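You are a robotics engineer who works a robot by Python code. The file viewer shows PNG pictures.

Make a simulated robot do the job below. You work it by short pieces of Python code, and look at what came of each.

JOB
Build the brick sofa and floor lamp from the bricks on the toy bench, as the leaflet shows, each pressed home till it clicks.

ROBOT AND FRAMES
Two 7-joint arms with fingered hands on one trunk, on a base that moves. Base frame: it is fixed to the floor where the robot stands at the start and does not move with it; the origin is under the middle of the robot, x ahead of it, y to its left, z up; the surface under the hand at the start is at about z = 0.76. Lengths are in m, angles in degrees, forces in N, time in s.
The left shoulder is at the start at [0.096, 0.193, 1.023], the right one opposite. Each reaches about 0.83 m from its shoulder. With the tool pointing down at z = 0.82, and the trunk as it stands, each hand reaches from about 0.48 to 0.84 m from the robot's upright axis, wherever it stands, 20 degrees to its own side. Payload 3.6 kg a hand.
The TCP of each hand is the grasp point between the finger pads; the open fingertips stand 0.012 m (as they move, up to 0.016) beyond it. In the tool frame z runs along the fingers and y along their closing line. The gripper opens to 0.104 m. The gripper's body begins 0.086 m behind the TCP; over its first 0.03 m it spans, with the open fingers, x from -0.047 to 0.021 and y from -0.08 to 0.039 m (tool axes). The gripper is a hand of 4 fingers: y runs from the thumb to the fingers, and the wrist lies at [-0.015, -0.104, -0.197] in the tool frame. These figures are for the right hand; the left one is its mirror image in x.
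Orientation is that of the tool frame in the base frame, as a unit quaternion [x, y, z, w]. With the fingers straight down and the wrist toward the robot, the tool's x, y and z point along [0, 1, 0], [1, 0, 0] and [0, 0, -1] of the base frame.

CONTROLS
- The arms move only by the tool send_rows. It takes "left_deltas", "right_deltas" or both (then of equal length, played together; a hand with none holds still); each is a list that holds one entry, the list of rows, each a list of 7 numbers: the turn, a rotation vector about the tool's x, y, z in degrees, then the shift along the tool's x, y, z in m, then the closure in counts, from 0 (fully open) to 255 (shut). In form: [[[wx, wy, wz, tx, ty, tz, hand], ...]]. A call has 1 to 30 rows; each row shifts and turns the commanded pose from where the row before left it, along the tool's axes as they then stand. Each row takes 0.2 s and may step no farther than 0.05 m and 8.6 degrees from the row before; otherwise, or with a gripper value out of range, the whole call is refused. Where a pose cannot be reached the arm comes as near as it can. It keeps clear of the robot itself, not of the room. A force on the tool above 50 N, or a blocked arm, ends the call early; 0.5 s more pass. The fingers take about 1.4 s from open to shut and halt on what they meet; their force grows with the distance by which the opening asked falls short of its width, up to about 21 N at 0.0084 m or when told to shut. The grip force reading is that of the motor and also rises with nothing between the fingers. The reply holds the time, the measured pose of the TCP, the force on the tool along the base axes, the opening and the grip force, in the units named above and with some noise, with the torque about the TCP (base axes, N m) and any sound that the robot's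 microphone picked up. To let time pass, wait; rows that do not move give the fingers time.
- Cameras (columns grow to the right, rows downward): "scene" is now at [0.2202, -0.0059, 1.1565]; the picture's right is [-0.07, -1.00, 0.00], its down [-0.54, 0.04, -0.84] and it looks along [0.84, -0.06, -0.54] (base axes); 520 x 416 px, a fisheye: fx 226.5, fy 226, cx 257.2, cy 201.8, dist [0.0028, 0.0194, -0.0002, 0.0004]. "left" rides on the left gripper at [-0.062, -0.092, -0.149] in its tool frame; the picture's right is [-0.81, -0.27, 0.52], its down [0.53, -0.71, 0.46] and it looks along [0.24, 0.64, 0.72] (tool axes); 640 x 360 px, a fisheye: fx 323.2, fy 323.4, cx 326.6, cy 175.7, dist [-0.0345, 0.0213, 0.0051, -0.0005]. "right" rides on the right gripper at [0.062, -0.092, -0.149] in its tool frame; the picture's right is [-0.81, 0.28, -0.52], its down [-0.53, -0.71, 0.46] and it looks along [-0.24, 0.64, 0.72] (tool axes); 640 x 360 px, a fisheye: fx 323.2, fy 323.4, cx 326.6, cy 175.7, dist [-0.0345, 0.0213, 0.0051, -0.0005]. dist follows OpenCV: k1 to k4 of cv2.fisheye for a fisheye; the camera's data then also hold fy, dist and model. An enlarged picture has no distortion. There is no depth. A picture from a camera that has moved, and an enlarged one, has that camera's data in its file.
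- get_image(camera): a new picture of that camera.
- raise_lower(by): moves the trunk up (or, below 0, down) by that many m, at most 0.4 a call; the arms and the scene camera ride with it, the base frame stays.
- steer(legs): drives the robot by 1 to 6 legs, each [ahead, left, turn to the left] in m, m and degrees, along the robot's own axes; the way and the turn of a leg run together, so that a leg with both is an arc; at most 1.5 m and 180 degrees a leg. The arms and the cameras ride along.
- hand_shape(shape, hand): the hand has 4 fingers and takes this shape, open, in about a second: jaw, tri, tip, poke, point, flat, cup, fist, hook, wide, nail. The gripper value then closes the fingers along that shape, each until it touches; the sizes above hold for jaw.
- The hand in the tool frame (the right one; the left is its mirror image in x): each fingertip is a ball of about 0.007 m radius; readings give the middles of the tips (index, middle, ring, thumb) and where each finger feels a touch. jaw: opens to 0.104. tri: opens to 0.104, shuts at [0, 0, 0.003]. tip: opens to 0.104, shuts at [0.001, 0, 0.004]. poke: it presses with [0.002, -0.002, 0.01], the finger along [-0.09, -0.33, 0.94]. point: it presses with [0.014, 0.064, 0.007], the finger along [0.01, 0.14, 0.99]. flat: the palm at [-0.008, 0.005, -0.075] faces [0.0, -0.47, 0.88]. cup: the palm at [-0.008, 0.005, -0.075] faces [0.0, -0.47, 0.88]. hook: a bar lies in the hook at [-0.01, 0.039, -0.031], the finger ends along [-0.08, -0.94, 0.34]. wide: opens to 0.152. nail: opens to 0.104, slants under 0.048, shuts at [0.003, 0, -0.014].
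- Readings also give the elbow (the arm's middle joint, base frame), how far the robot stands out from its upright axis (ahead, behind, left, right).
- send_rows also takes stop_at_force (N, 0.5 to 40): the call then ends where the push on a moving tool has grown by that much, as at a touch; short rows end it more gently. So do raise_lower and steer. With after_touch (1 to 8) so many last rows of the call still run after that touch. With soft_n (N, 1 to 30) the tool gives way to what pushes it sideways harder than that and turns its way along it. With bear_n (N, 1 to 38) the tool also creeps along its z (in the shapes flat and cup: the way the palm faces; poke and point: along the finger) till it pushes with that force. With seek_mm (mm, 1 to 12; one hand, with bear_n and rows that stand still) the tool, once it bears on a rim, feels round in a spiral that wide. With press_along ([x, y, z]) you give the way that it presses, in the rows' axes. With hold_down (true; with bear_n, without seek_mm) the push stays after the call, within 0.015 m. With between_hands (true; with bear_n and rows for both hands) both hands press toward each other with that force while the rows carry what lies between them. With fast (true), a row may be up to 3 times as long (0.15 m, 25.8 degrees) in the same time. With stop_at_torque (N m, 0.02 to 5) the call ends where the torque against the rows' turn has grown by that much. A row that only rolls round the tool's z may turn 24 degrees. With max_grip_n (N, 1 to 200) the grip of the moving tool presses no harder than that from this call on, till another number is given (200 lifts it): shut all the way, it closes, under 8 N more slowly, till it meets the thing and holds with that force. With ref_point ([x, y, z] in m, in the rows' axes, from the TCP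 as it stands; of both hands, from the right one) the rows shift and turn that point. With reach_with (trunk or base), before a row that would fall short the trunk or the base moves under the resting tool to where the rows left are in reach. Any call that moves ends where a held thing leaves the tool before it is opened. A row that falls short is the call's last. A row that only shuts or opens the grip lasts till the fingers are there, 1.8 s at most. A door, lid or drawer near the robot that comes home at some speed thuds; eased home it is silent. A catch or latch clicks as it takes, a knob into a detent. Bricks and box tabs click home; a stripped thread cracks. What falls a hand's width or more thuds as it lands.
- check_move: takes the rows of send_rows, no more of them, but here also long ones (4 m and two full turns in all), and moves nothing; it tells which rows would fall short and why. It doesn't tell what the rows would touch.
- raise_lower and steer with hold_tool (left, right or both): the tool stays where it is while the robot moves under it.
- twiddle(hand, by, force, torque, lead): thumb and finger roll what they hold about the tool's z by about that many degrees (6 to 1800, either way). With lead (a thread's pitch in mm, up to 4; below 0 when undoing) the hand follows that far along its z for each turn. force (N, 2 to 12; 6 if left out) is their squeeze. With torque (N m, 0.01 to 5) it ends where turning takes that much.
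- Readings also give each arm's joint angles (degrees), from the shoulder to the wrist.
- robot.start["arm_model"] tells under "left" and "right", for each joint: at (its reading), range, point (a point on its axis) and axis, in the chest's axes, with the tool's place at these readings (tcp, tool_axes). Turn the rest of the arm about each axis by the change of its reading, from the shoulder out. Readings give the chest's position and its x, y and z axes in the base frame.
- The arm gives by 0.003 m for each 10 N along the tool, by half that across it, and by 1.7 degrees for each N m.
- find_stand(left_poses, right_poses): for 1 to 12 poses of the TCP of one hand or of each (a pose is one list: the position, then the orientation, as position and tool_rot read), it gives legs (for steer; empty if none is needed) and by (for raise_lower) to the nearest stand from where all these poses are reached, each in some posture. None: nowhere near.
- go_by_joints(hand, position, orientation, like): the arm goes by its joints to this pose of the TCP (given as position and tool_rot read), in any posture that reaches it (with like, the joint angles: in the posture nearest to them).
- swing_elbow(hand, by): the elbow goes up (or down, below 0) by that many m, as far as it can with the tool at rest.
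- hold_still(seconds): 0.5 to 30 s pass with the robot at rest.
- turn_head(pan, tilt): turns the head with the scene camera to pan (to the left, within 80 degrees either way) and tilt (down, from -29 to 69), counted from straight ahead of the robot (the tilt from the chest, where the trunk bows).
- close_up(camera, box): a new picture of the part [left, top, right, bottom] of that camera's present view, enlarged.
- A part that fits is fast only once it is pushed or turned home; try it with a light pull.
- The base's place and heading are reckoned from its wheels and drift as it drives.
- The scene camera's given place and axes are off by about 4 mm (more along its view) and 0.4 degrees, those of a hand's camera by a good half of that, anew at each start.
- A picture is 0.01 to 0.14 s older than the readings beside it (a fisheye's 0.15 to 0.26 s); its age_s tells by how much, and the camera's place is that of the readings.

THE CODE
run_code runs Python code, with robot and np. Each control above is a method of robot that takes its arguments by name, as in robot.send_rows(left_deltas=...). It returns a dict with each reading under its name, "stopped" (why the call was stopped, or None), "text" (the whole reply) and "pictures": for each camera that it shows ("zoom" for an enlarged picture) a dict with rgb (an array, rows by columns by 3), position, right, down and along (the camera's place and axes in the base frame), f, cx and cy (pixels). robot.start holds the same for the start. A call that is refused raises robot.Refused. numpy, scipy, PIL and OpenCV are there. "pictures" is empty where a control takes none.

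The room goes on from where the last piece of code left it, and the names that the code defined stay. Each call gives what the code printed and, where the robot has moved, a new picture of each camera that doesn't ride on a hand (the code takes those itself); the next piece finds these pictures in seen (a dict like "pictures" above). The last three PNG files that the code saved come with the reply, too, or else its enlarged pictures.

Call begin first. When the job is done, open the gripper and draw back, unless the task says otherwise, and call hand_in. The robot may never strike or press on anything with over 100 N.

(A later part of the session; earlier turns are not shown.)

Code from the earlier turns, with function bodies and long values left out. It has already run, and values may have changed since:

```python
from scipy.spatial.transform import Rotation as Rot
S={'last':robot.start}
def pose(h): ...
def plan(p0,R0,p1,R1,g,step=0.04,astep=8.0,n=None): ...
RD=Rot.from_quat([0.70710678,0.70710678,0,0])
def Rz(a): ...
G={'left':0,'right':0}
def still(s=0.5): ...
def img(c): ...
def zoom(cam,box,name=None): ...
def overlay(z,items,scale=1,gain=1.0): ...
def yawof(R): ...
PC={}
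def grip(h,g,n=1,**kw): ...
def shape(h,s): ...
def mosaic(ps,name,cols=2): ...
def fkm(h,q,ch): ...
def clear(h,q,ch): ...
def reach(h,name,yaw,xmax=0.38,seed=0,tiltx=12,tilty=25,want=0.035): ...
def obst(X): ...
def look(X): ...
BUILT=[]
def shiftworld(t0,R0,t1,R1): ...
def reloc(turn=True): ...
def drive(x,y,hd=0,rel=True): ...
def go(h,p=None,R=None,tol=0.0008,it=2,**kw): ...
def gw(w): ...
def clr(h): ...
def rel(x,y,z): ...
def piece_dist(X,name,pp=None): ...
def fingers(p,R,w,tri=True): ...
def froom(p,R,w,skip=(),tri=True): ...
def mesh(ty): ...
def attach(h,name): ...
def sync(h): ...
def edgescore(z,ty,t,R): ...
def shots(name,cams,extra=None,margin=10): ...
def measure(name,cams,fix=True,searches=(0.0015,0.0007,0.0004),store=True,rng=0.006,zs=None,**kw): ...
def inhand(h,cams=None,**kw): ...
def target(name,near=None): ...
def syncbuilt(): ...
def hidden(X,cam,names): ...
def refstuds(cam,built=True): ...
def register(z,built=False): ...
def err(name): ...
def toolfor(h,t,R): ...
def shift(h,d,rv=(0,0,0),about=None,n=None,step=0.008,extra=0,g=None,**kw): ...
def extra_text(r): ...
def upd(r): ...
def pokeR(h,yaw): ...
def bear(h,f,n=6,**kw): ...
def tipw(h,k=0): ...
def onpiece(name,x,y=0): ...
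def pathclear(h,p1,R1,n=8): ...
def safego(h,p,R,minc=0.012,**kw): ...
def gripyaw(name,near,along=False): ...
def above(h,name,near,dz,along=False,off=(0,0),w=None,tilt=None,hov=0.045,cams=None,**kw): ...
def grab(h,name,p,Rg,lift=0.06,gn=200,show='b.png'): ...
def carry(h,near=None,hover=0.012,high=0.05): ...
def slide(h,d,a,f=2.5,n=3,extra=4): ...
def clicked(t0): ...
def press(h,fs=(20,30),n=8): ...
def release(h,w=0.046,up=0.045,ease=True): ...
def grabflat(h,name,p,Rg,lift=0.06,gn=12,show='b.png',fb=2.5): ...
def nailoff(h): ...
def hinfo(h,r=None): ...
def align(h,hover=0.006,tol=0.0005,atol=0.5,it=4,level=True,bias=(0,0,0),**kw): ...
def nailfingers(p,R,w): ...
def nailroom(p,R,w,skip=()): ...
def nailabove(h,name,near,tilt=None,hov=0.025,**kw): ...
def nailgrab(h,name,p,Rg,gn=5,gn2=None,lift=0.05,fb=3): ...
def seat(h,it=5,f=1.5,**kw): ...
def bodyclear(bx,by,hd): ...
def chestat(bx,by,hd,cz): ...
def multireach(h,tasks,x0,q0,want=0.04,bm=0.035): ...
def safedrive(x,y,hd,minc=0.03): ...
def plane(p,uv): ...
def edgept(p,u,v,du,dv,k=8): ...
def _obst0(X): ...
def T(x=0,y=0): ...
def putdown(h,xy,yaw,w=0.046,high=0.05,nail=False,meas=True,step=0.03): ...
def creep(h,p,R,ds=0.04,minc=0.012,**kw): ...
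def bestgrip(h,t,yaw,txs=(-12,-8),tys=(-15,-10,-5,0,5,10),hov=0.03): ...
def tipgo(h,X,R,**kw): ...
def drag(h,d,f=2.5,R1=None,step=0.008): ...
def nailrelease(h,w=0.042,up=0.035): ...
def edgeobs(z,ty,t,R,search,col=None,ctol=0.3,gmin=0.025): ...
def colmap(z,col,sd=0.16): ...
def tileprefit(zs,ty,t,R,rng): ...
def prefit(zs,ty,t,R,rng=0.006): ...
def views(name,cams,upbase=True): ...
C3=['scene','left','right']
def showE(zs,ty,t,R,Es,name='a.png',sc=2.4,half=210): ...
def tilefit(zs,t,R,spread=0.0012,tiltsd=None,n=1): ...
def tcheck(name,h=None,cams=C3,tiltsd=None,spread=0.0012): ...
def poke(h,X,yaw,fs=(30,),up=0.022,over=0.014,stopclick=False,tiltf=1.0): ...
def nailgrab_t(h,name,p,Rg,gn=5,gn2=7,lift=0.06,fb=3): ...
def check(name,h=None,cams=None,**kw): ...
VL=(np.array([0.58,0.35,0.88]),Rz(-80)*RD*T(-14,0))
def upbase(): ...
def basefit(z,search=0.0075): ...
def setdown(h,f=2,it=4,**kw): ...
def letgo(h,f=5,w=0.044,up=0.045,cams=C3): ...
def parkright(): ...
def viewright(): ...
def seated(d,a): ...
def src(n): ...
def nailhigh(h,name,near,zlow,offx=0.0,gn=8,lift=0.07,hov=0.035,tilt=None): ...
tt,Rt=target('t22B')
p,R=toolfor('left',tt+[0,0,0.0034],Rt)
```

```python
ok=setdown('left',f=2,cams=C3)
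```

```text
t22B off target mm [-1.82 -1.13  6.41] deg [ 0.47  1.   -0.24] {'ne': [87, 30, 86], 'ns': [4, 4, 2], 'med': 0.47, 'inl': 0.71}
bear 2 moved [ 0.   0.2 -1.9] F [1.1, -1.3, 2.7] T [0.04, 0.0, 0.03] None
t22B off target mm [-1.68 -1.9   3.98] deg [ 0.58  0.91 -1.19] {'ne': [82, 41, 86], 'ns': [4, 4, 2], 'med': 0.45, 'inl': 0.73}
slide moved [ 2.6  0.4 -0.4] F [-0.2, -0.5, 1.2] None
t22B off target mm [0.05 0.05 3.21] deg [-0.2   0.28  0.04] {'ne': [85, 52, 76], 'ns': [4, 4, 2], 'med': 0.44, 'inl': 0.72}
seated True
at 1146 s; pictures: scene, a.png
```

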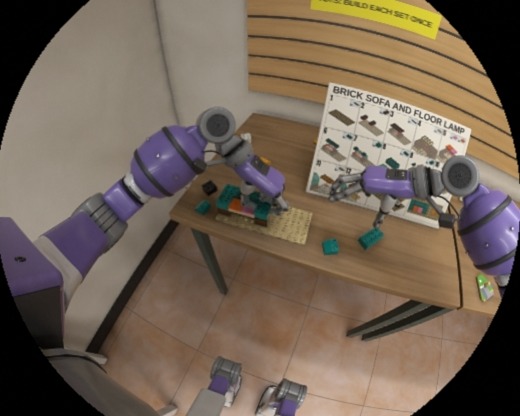

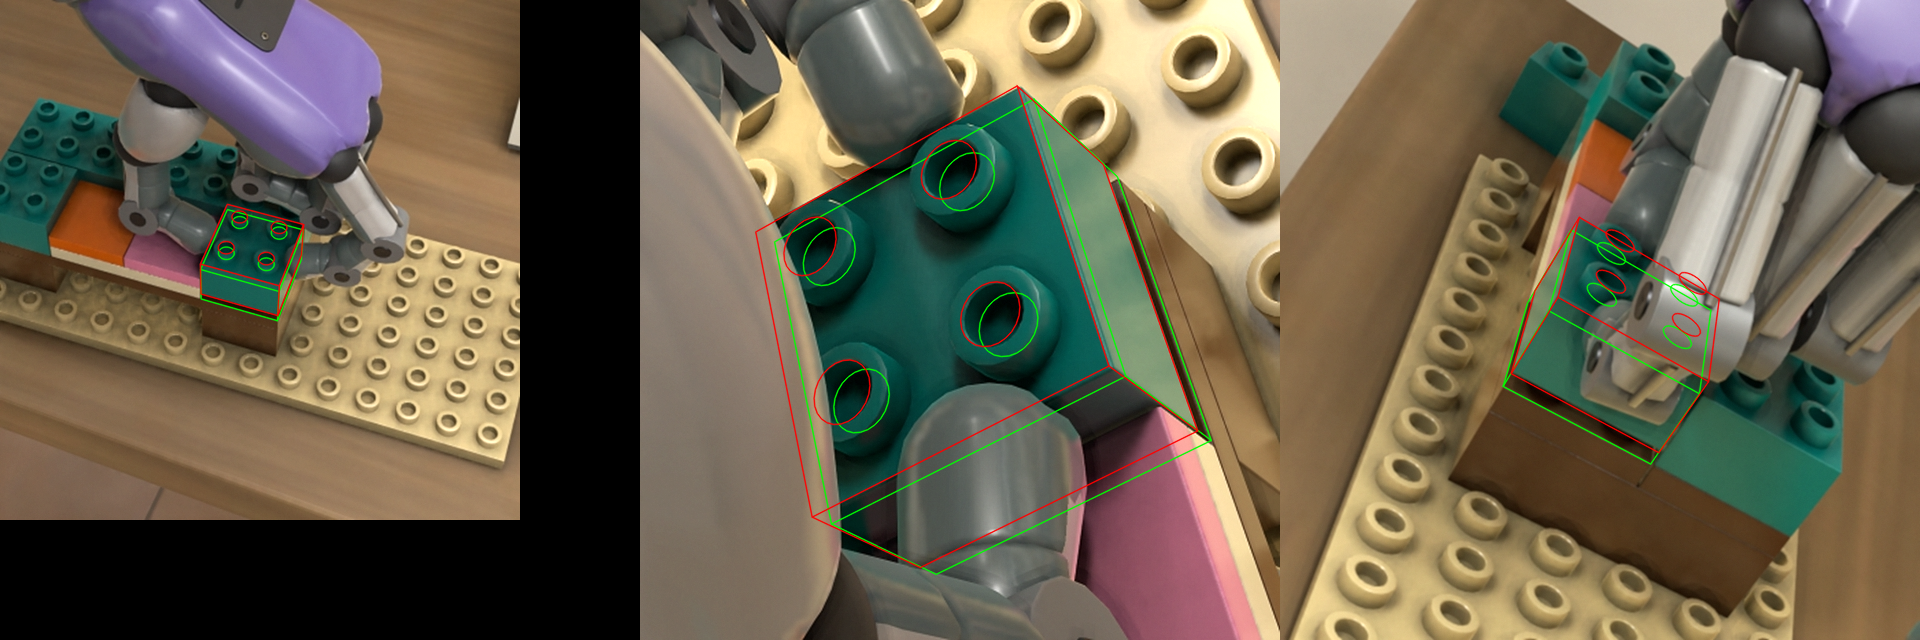

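```python
letgo('left',f=3,w=0.042)
shape('left','poke');still(1)
c=poke('left',onpiece('t22B',0,0),-45,fs=(10,22))
print('click',c)
d,a,zs=check('t22B',cams=C3)
if c and abs(d[2])<0.0007: BUILT.append('t22B');syncbuilt()
```

```text
bear 3 moved [-0.1  0.  -0.1] F [0.4, -0.1, 2.6] T [0.0, 0.01, 0.02] None
t22B off target mm [-0.01  0.66  3.32] deg [1.44 0.23 0.37] {'ne': [115, 16, 118], 'ns': [4, 3, 4], 'med': 0.33, 'inl': 0.81}
bear 3 moved [-0.5  0.5 -8.9] F [0.5, 0.2, 2.1] T [-0.03, 0.02, 0.02] None
  tip vs point [-0.6  0.8  9.4]
bear 10 moved [-0.5 -0.8 -1.9] F [1.2, -1.0, 8.4] T [-0.07, -0.02, 0.0] None
  tip vs point [ 0.7 -2.7  7.6]
  >> 1167.4 ['heard: click']
bear 22 moved [ 2.2 -0.9 -3.2] F [0.9, -0.6, 22.2] T [-0.1, -0.01, 0.01] None
  tip vs point [ 0.9 -1.5  4.1]
  after [0.22, 0.11, -0.01] [-2.4  0.3 20. ]
click True
 base moved [-1.18  0.51  0.  ] -0.31 (44, 0.04845062023240132)
t22B off target mm [ 0.25  0.06 -0.34] deg [ 0.3  -0.04  0.  ] {'ne': [62, 103, 113], 'ns': [3, 2, 4], 'med': 0.25, 'inl': 0.85}
at 1169 s; pictures: scene, b.png, a.png
```

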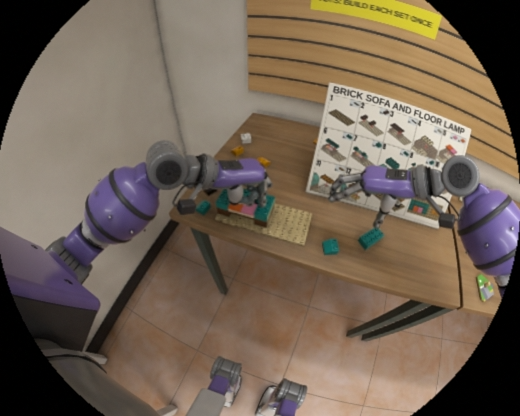

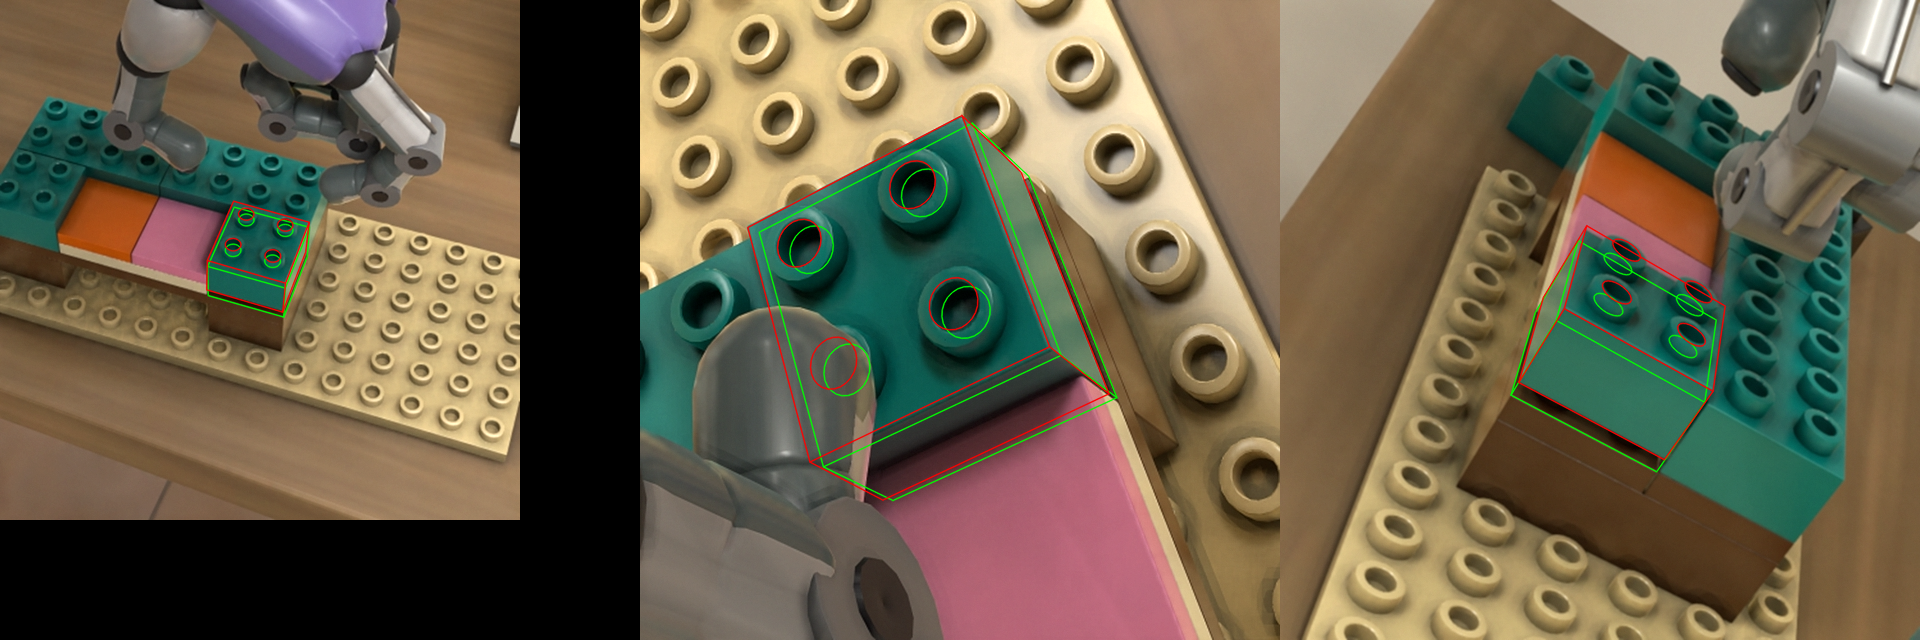

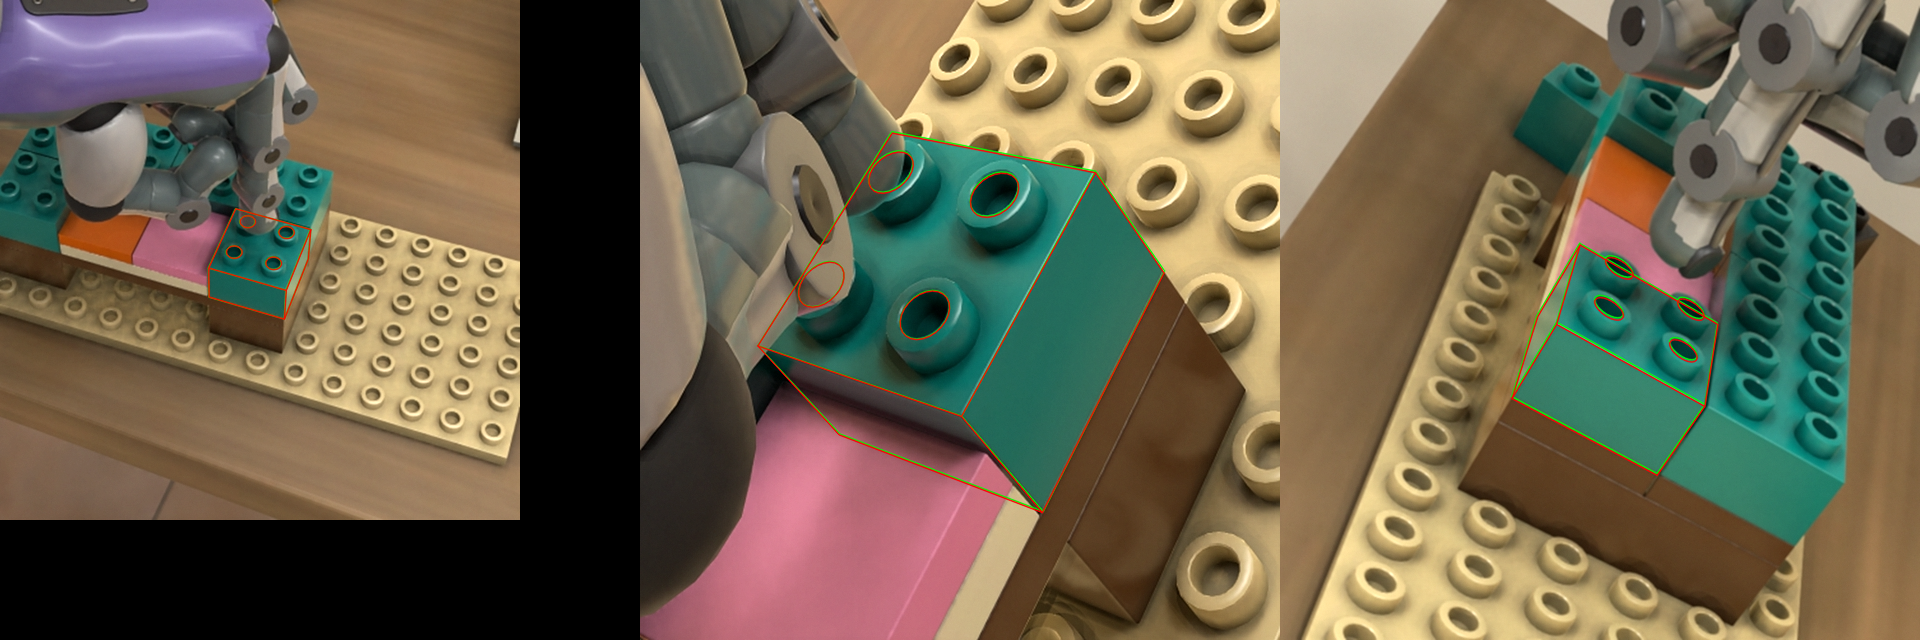

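```python
p,R=pose('left')
safego('left',[p[0],p[1]+0.05,0.89],R,it=0)
safego('left',*VL,it=0)
print(S['last']['right_shape'])
zs,m=measure('tealB',['scene'])
p,Rg=above('right','tealB',47,0.018)
```

```text
tri
tealB [ 0.5957 -0.1457  0.7606] d [-0.9  -0.19  0.  ] rpy [  0.     0.   -42.65] {'ne': [142], 'ns': [8], 'med': 0.43, 'inl': 0.93}
room {'tealB': 9.0, 'tslB': 72.2, 'base': 121.9}
tealB [ 0.5941 -0.1465  0.7606] d [-1.58 -0.82  0.  ] rpy [  0.     0.   -42.83] {'ne': [54], 'ns': [7], 'med': 0.35, 'inl': 0.78}
[84.7, 52.5, -56.8, 108.9, 69.2, -61.7, 0.7] [0.077 0.129 0.416 0.068]
at 1177 s; pictures: scene, a.png
```

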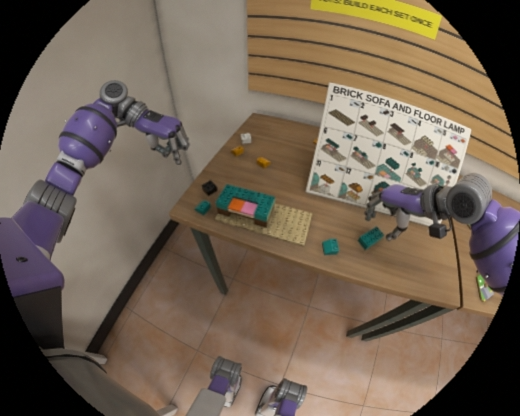

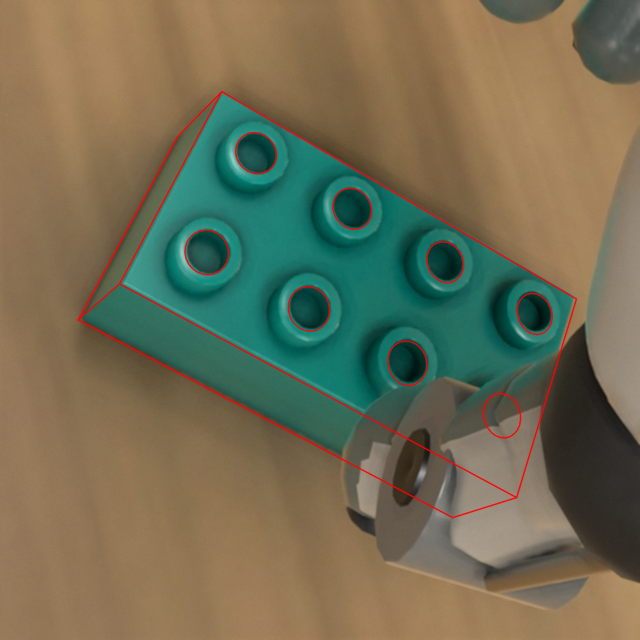

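```python
zs=grab('right','tealB',p,Rg,lift=0.08)
tt,Rt=target('tealB',-88);pp,RR=toolfor('right',tt+[0,0,0.004],Rt)
print(pp,yawof(Rt),pathclear('right',pp+[0,0,0.02],RR))
print(robot.check_move(right_deltas=[plan(*pose('right'),pp+[0,0,0.02],RR,255)[:30]])['text'])
print(froom(pp,RR,0.05,skip=('tealB',)))
```

```text
at [-0.1  0.4 -0.1] [-1.1, 0.3, -0.1]
w 0.0244 21.2 [0.0, -0.24, 0.01] [[0.0084, 0.0142, 0.0041], [-0.0091, 0.0149, 0.0043], None, [0.0, -0.0165, 0.0024]]
tealB [ 0.5942 -0.1483  0.8411] d [ 2.66 -0.07  0.98] rpy [ -0.74   0.56 -40.53] {'ne': [72], 'ns': [4], 'med': 0.25, 'inl': 0.86}
 in hand [-2.25 -1.1  17.12] [ -0.67   0.71 -87.6 ]
[0.5876 0.1763 0.8329] -88.98870797927124 (array([0.09 , 0.13 , 0.42 , 0.099]), np.float64(0.0), array([  96.,  -11.,  -71.,   82.,   21., -101.,   75.]))
every row is in reach
right fingertips at the last pose, as now bent (base frame): [[0.607, 0.184, 0.849], [0.607, 0.167, 0.85], [0.582, 0.153, 0.918], [0.567, 0.177, 0.85]]
{'tealC': 16.2, 'tealA': 16.5, 'orange': 17.1}
at 1187 s; pictures: scene, b.png
```

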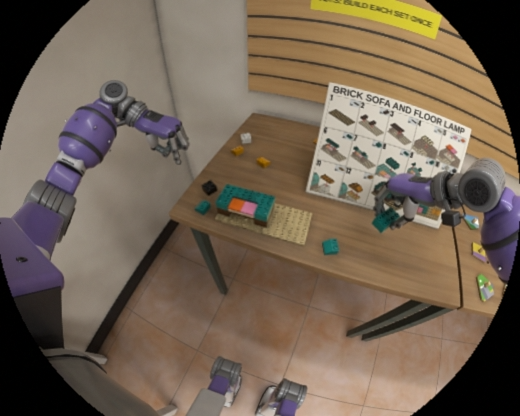

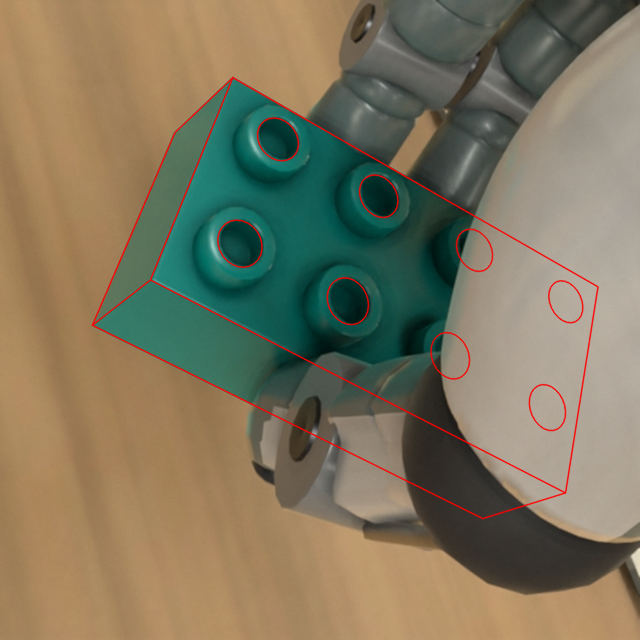

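```python
safego('right',[0.55,-0.05,0.89],Rz(5)*RD,it=0)
safego('left',VL[0]+np.array([0,-0.05,0.02]),VL[1],it=0)
z=upbase()
safedrive(0.08,0.08,0);z=reloc()
safego('left',*VL,it=0)
carry('right',near=-88,hover=0.012,high=0.04)
d,a=align('right',hover=0.007,it=3,cams=C3,tol=0.0006)
```

```text
base [0.5716 0.1258 0.7606] -88.97 (44, 0.04620765498283674)
drive clearance [0.26  0.13  0.202]
base [0.081, 0.0763, -0.0] None
reloc [0.4908 0.0728 0.    ] -0.03 44 0.05
[101.3, 6.0, -80.8, 100.2, 32.0, -99.7, 85.1] [0.142 0.234 0.427 0.084]
tealB off target mm [-1.82 -0.26 10.44] deg [0.25 0.52 0.22] {'ne': [70, 123, 54], 'ns': [4, 8, 4], 'med': 0.51, 'inl': 0.7}
  right reg 9 0.07 [-0.2 -0.9 -0.5]
tealB off target mm [-0.09 -0.23  6.4 ] deg [ 0.19 -0.38  0.1 ] {'ne': [67, 117, 40], 'ns': [3, 8, 4], 'med': 0.53, 'inl': 0.71}
at 1199 s; pictures: scene, a.png
```

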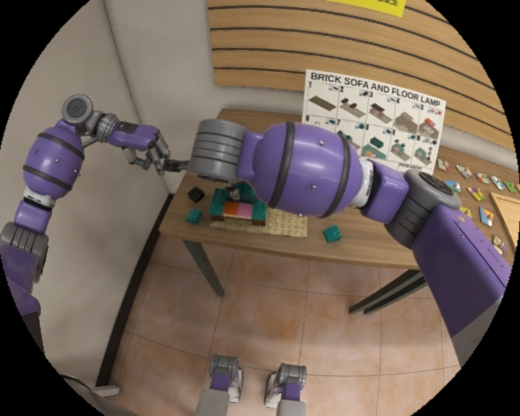

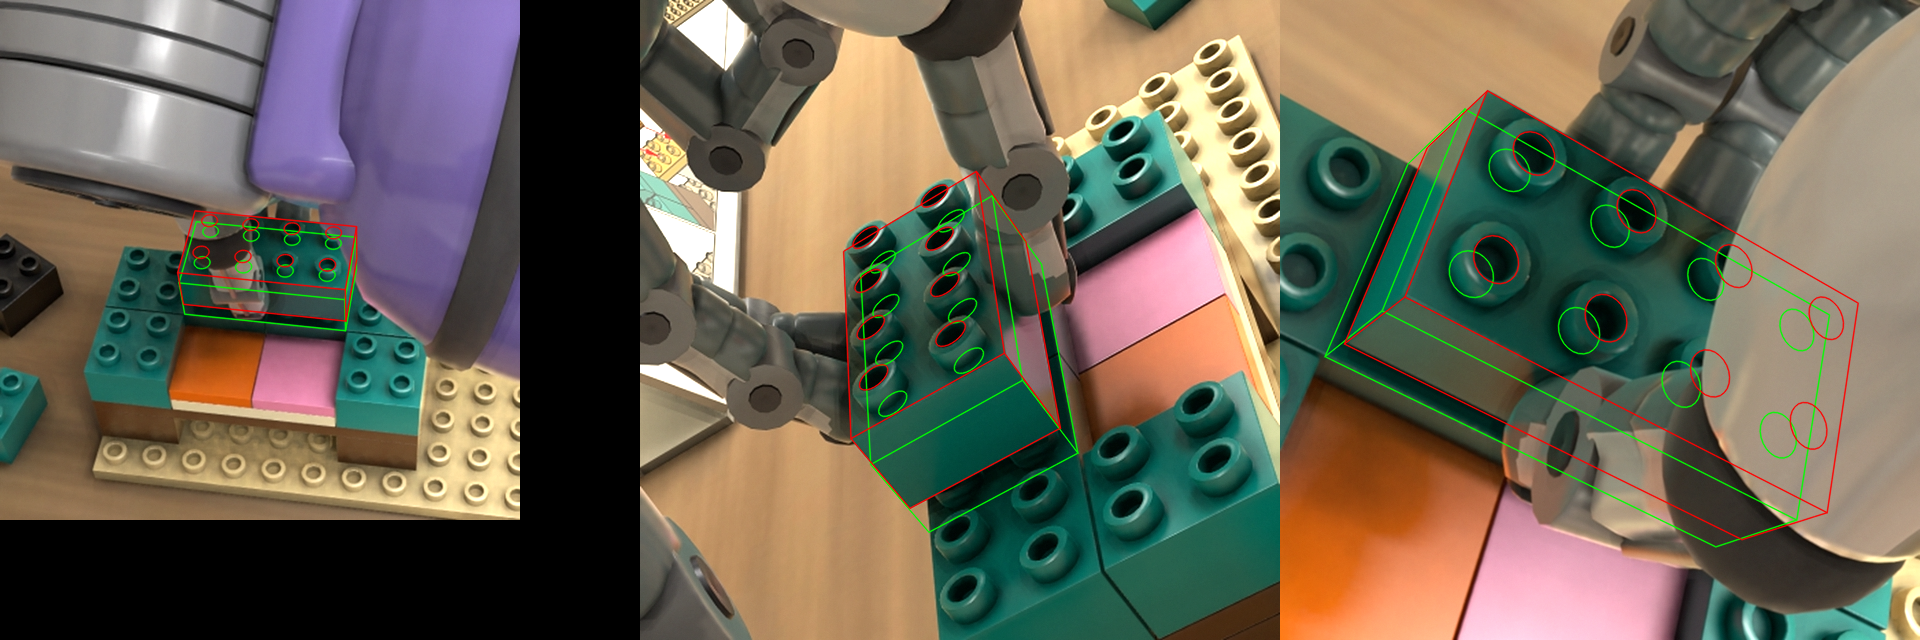

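```python
ok=setdown('right',f=2,cams=C3)
```

```text
bear 2 moved [-0.1  0.1 -4. ] F [-0.7, -0.7, 2.3] T [0.0, 0.02, 0.1] None
 base moved [-0.36 -0.29  0.  ] -0.25 (28, 0.02908403082594191)
  right reg 9 0.09 [-0.7  0.  -0.3]
tealB off target mm [0.08 0.72 3.25] deg [ 1.24 -0.64  0.73] {'ne': [59, 124, 68], 'ns': [3, 6, 4], 'med': 0.6, 'inl': 0.65}
slide moved [-0.8 -0.5  0.6] F [0.0, 0.0, -0.2] None
 base moved [-0.72 -0.47  0.  ] -0.63 (28, 0.030652613525973038)
  right reg 9 0.08 [-0.3  0.5 -0.9]
tealB off target mm [-0.16  0.05  3.41] deg [-0.02  0.01 -0.17] {'ne': [56, 115, 61], 'ns': [4, 8, 4], 'med': 0.68, 'inl': 0.63}
seated True
at 1204 s; pictures: scene, a.png
```

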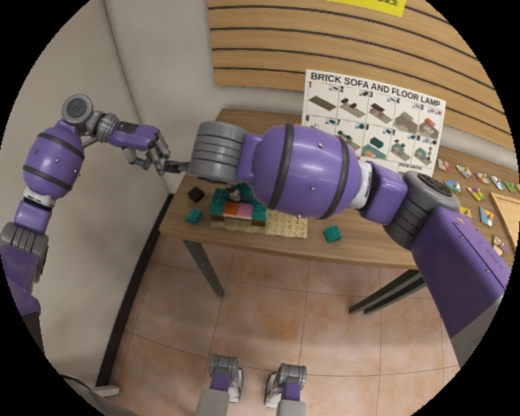

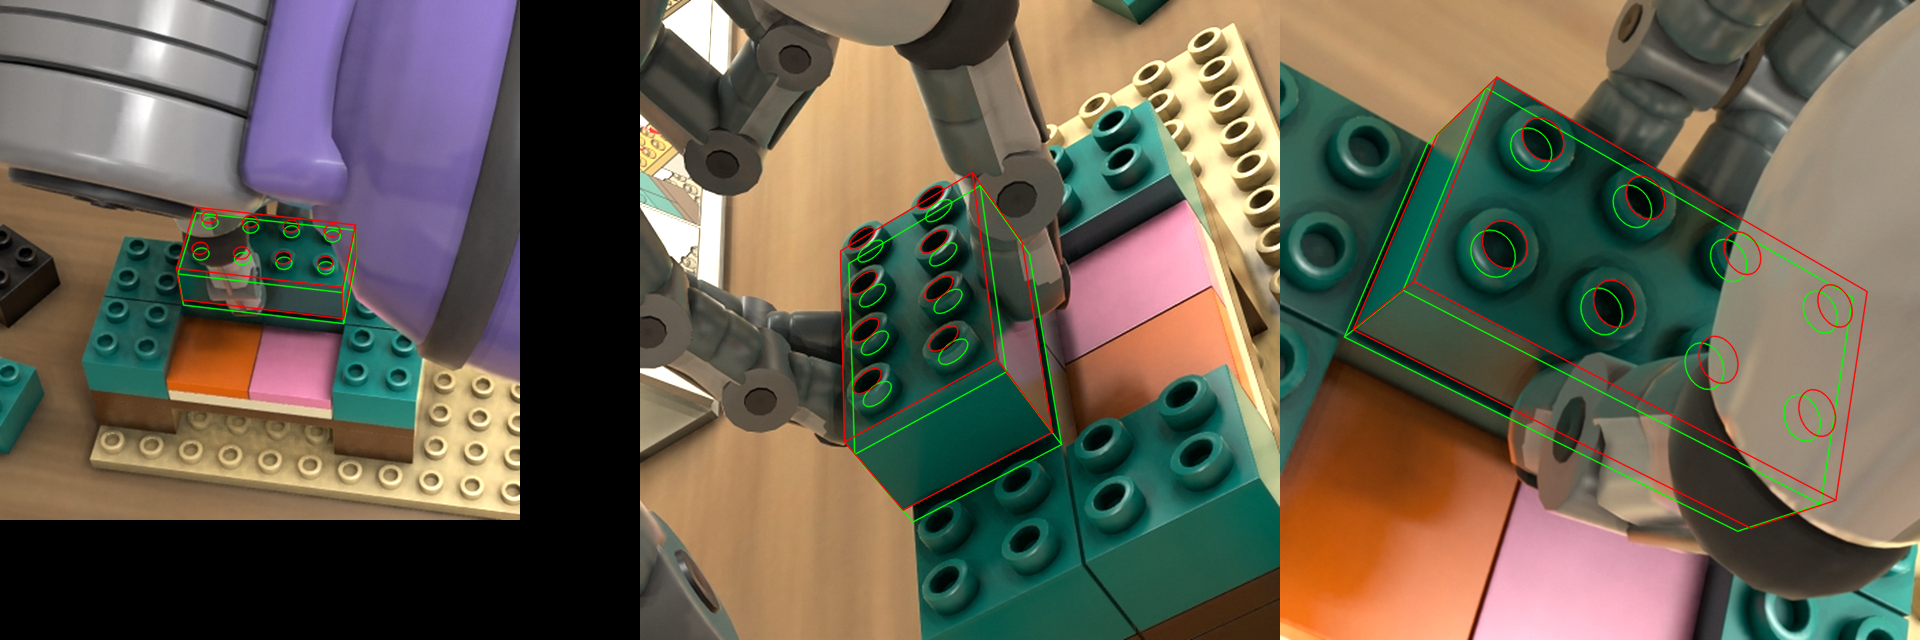

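```python
c=press('right',fs=(10,20,30));print('click',c)
```

```text
bear 10 moved [ 1.9 -1.  -1.3] F [0.1, -1.3, 10.0] T [0.0, 0.04, 0.04] None
  right reg 9 0.08 [ 0.6 -0.2 -0.2]
tealB off target mm [-0.03  0.78  2.95] deg [ 1.25 -0.06  0.66] {'ne': [54, 84], 'ns': [3, 4], 'med': 0.85, 'inl': 0.58}
bear 20 moved [-1.5  0.5 -2.8] F [-1.0, -0.4, 19.1] T [-0.02, 0.08, 0.04] None
  right reg 9 0.09 [ 0.5  0.  -1.4]
tealB off target mm [0.43 0.57 1.  ] deg [-0.66 -0.77  0.45] {'ne': [46, 87], 'ns': [3, 4], 'med': 0.62, 'inl': 0.66}
  >> 1209.0 ['heard: click']
bear 30 moved [  1.3   0.9 -11.5] F [0.8, -0.9, 22.0] T [0.01, 0.25, 0.0] None
  right reg 9 0.08 [ 1.7 -1.9 -2.5]
NO STUDS
tealB off target mm [ 0.76  0.44 -9.19] deg [-5.31 -2.01  0.25] {'ne': [15, 44], 'ns': [0, 0], 'med': 0.49, 'inl': 0.61}
click True
at 1209 s; pictures: scene, a.png
```

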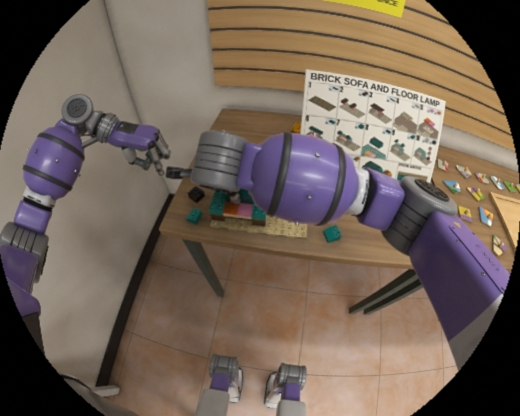

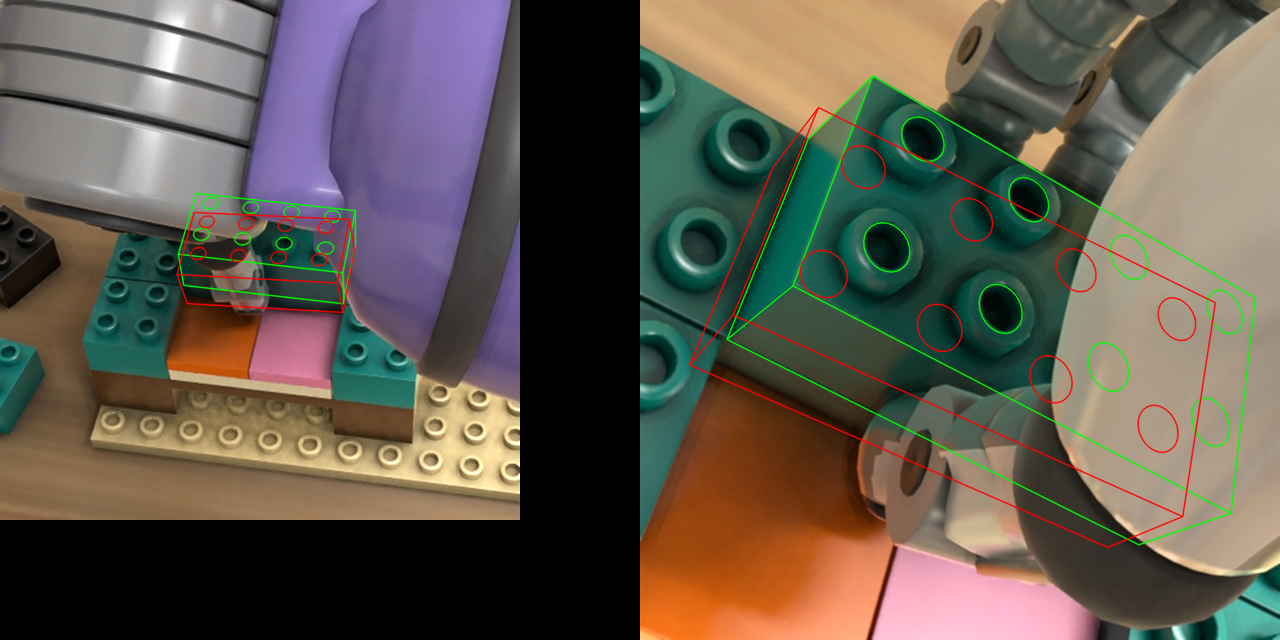

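```python
release('right',w=0.046,up=0.06)
tt,Rt=target('tealB',-88);PC['tealB']=['b24',tt,Rt]
d,a,zs=check('tealB',cams=C3)
if abs(d[2])<0.0007: BUILT.append('tealB');syncbuilt()
```

```text
bear 1.5 moved [-0.5 -1.2  0.8] F [0.0, 0.9, 1.1] T [0.01, -0.01, 0.01] None
 base moved [-0.72 -0.69  0.  ] -0.09 (44, 0.037322029413957125)
  right reg 8 0.07 [-0.1  0.9 -0.1]
tealB off target mm [-0.2  0.  -0.2] deg [ 0.2   1.34 -0.08] {'ne': [71, 172, 108], 'ns': [7, 8, 6], 'med': 0.59, 'inl': 0.69}
at 1215 s; pictures: scene, a.png
```

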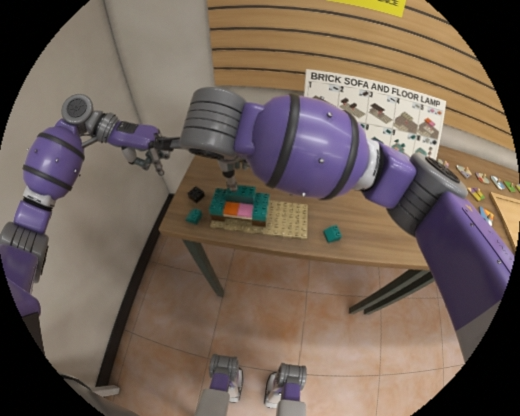

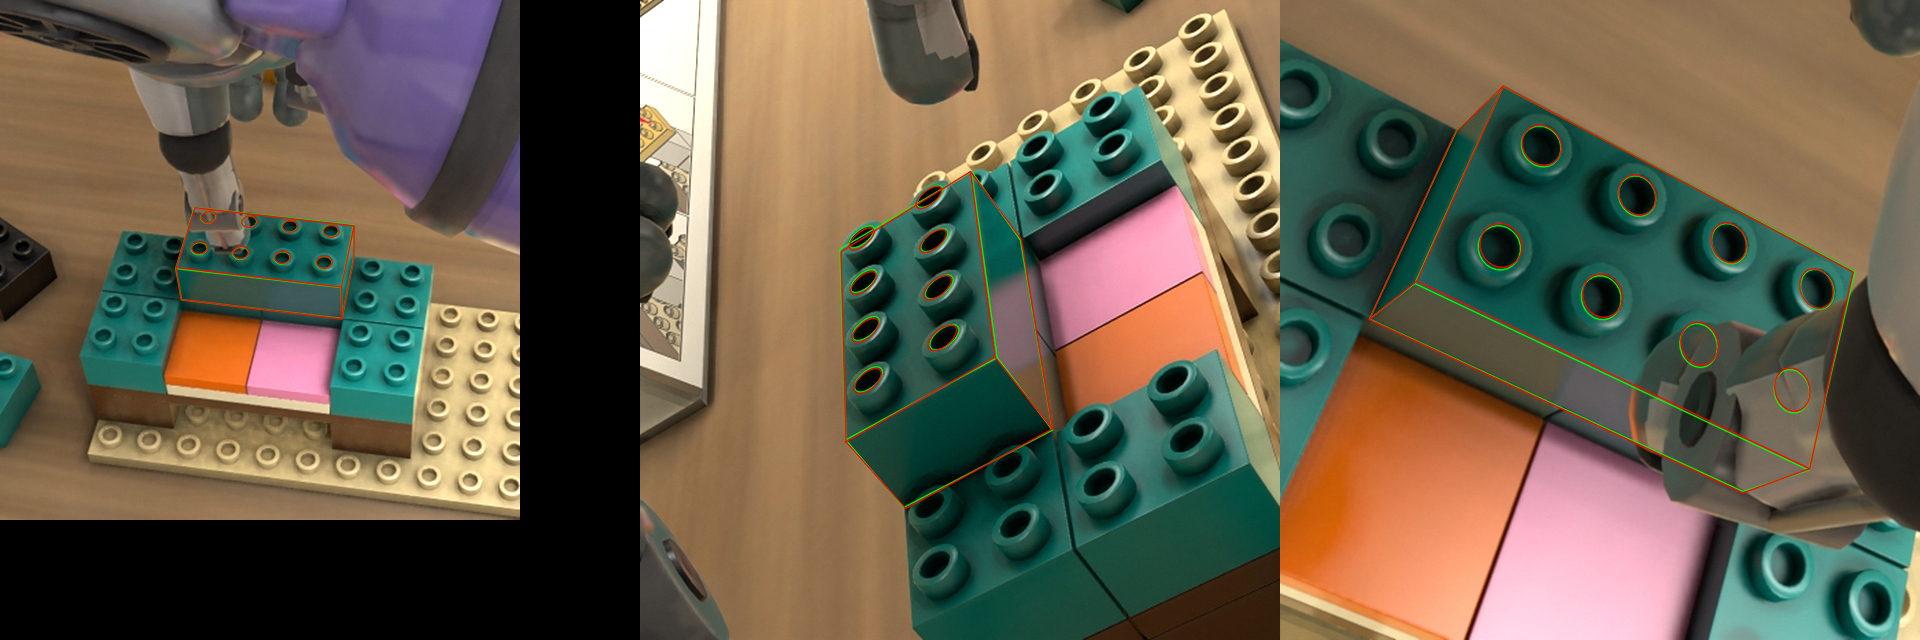

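```python
safego('right',[0.55,0.0,0.90],Rz(20)*RD,it=0)
parkright()
look([0.75,-0.15,0.86])
p=img('scene')
from PIL import Image
Image.fromarray(p['rgb']).save('s.png')
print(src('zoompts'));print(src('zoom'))
```

```text
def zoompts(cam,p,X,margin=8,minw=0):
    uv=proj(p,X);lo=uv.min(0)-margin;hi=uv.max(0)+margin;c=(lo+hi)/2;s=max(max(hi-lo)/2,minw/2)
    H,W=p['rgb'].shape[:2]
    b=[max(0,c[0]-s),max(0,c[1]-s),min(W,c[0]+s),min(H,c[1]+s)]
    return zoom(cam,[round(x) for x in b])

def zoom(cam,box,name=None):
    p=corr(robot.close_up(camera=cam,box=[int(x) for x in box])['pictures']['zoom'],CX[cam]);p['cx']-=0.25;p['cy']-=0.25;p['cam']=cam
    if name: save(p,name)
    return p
at 1223 s; pictures: scene, s.png
```

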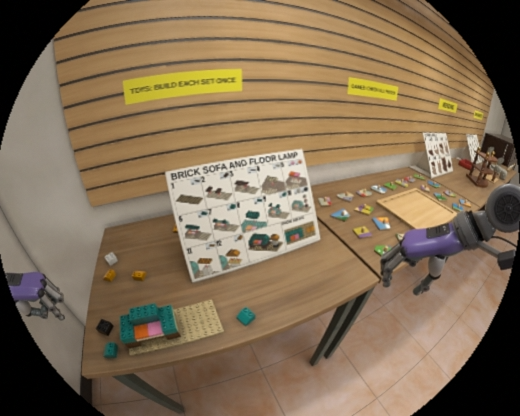

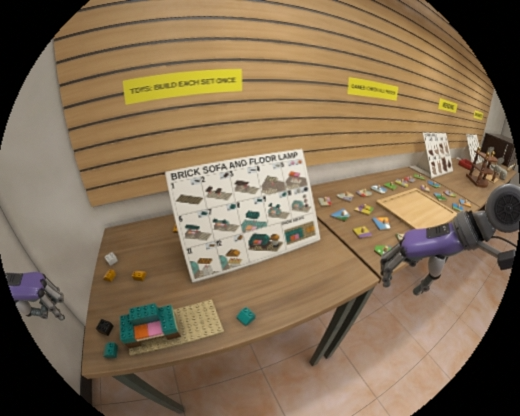

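```python
z1=zoom('scene',[240,190,320,260]);z2=zoom('scene',[182,232,252,282]);z3=zoom('scene',[278,215,322,255])
from PIL import Image
for i,z in enumerate((z1,z2,z3)):
    im=Image.fromarray(z['rgb']);im.resize((im.width*2,im.height*2),Image.LANCZOS).save(f'l{i}.png')
```

```text
at 1223 s; pictures: l0.png, l1.png, l2.png
```

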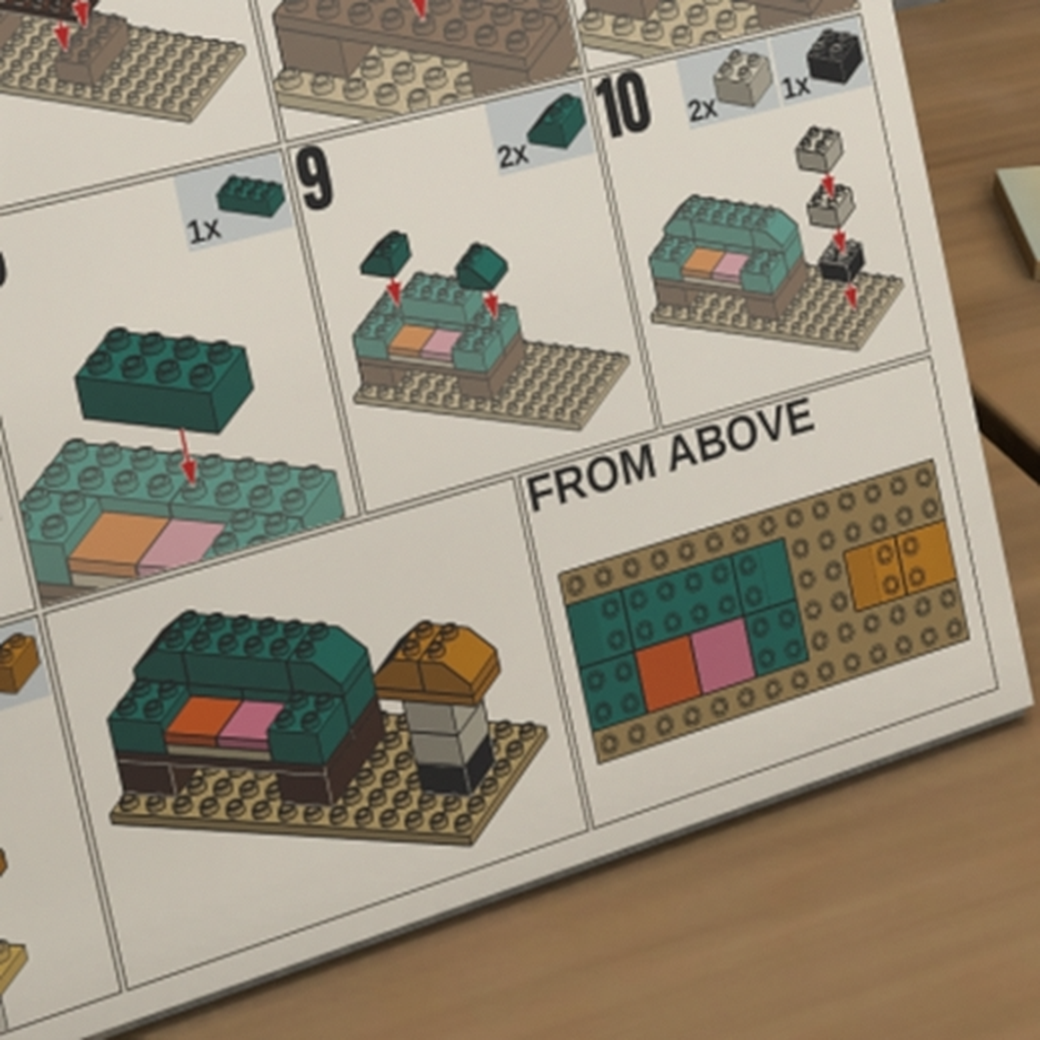

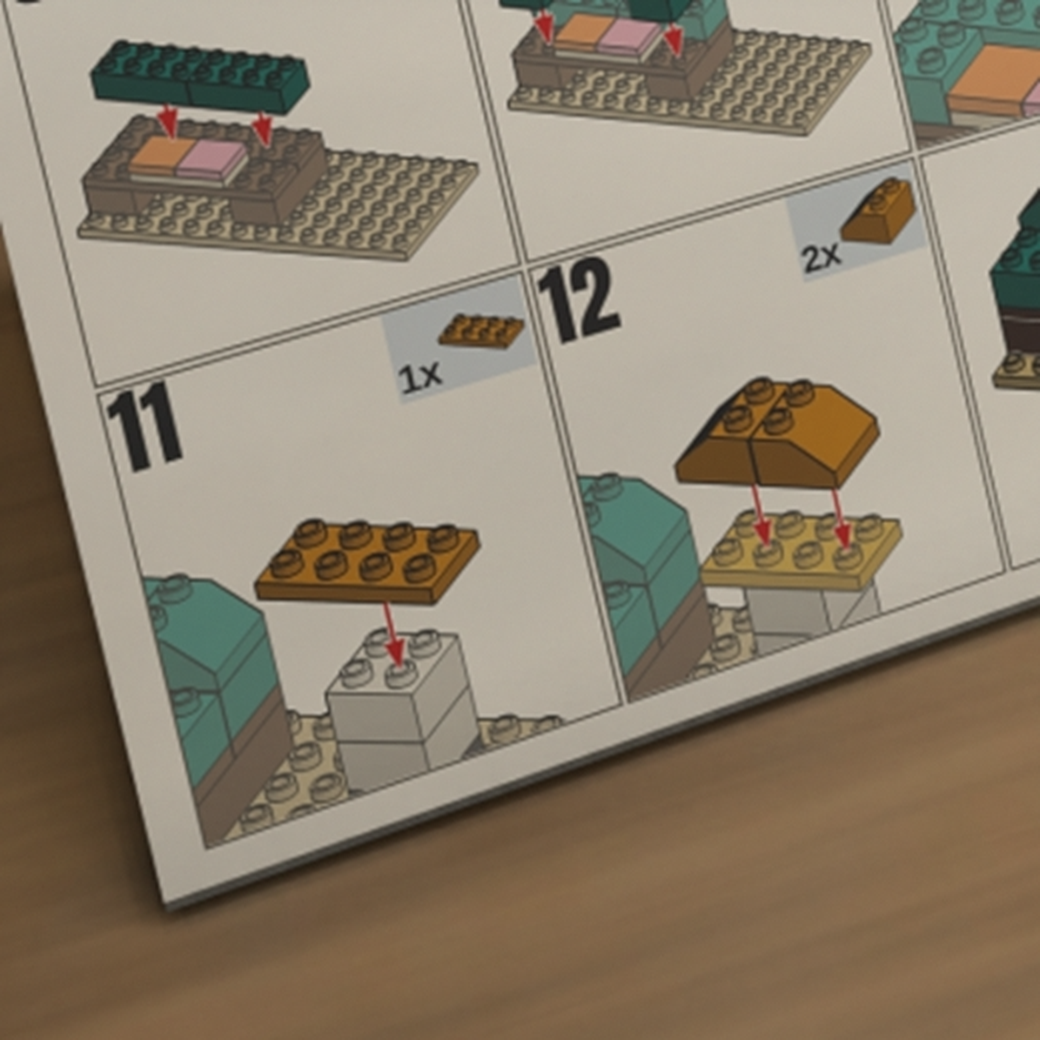

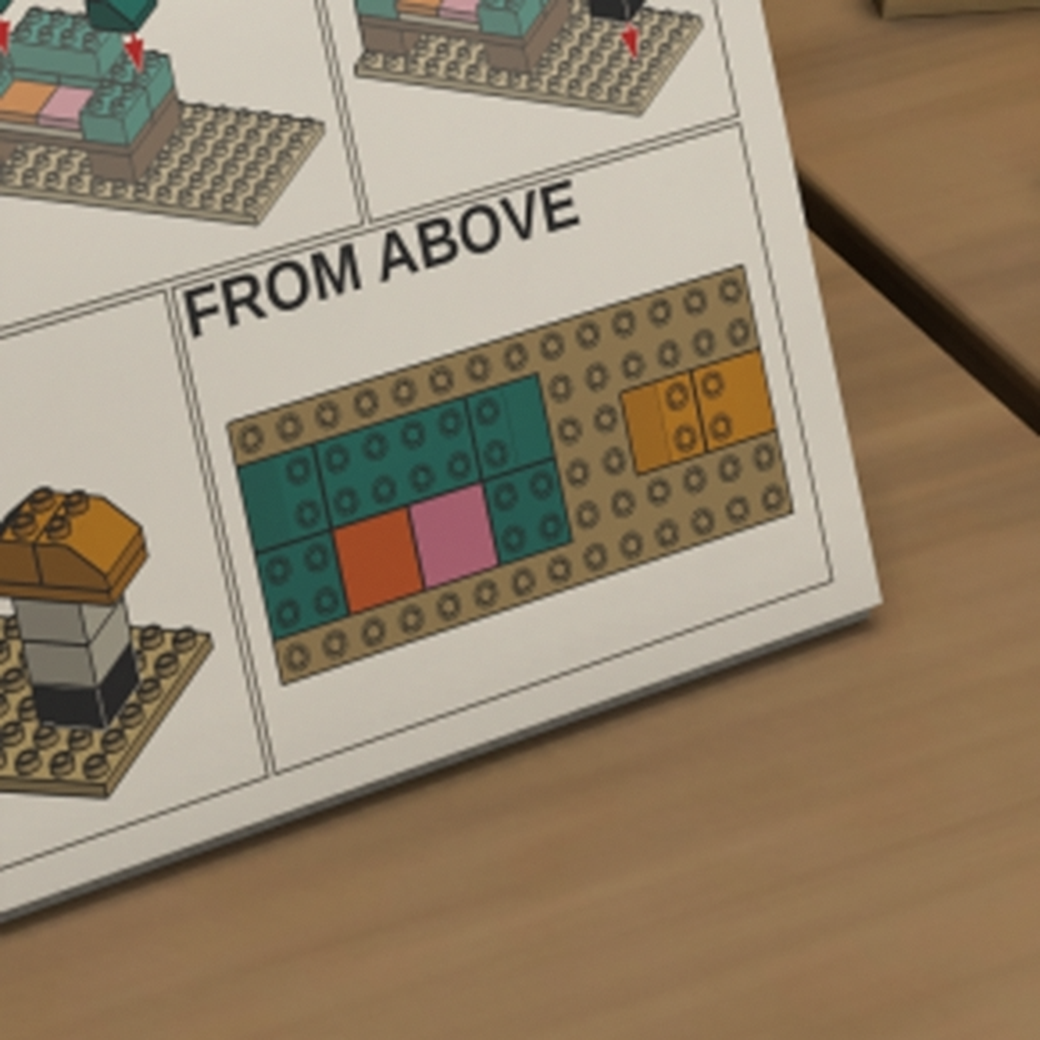

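```python
look(PC['base'][1]);z=upbase()
safedrive(0.07,0.0,0);z=reloc()
safego('left',*VL,it=0)
for xy in ((0.56,-0.075),(0.58,-0.06),(0.60,-0.05)):
    Rg=Rz(-70)*RD
    print(xy,pathclear('left',np.array([*xy,0.80]),Rg),nailroom([*xy,0.762],Rg,0.044,skip=('tslB',)))
zs,m=measure('tslB',['scene'])
safego('right',[0.50,-0.2,0.90],Rz(25)*RD,it=0)
p,Rg=above('right','tslB',22,0.0128,off=(-0.004,0))
```

```text
base [0.5704 0.1246 0.7606] -89.98 (44, 0.03782137165489985)
drive clearance [0.24  0.328 0.202]
base [0.0703, -0.0, -0.1] None
reloc [-0.5091 -0.1845  0.    ] 0.04 44 0.05
(0.56, -0.075) (array([0.109, 0.162, 0.45 , 0.045]), np.float64(0.0), array([ 75.,  13., -47., 100.,  51., -81., -12.])) {'base': 30.6, 'brownB': 124.5, 't22B': 124.5}
(0.58, -0.06) (array([0.09 , 0.144, 0.434, 0.045]), np.float64(0.0), array([ 76.,  14., -46.,  96.,  53., -80., -16.])) {'base': 16.7, 'brownB': 109.5, 't22B': 109.5}
(0.6, -0.05) (array([0.073, 0.124, 0.414, 0.045]), np.float64(0.0), array([ 78.,  14., -45.,  92.,  55., -79., -19.])) {'base': 8.5, 'brownB': 99.5, 'tealA': 99.5}
tslB [ 0.5389 -0.0463  0.7606] d [ 0.14 -0.36  0.  ] rpy [  0.     0.   110.81] {'ne': [133], 'ns': [2], 'med': 0.21, 'inl': 0.77}
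room {'tslB': 9.0, 'base': 35.8, 'tealA': 125.9}
tslB [ 0.5395 -0.0465  0.7606] d [ 0.57 -0.16  0.  ] rpy [  0.     0.   110.93] {'ne': [101], 'ns': [2], 'med': 0.36, 'inl': 0.76}
[87.7, 40.7, -69.3, 126.8, 35.9, -81.8, 57.1] [0.116 0.177 0.468 0.065]
at 1235 s; pictures: scene, a.png
```

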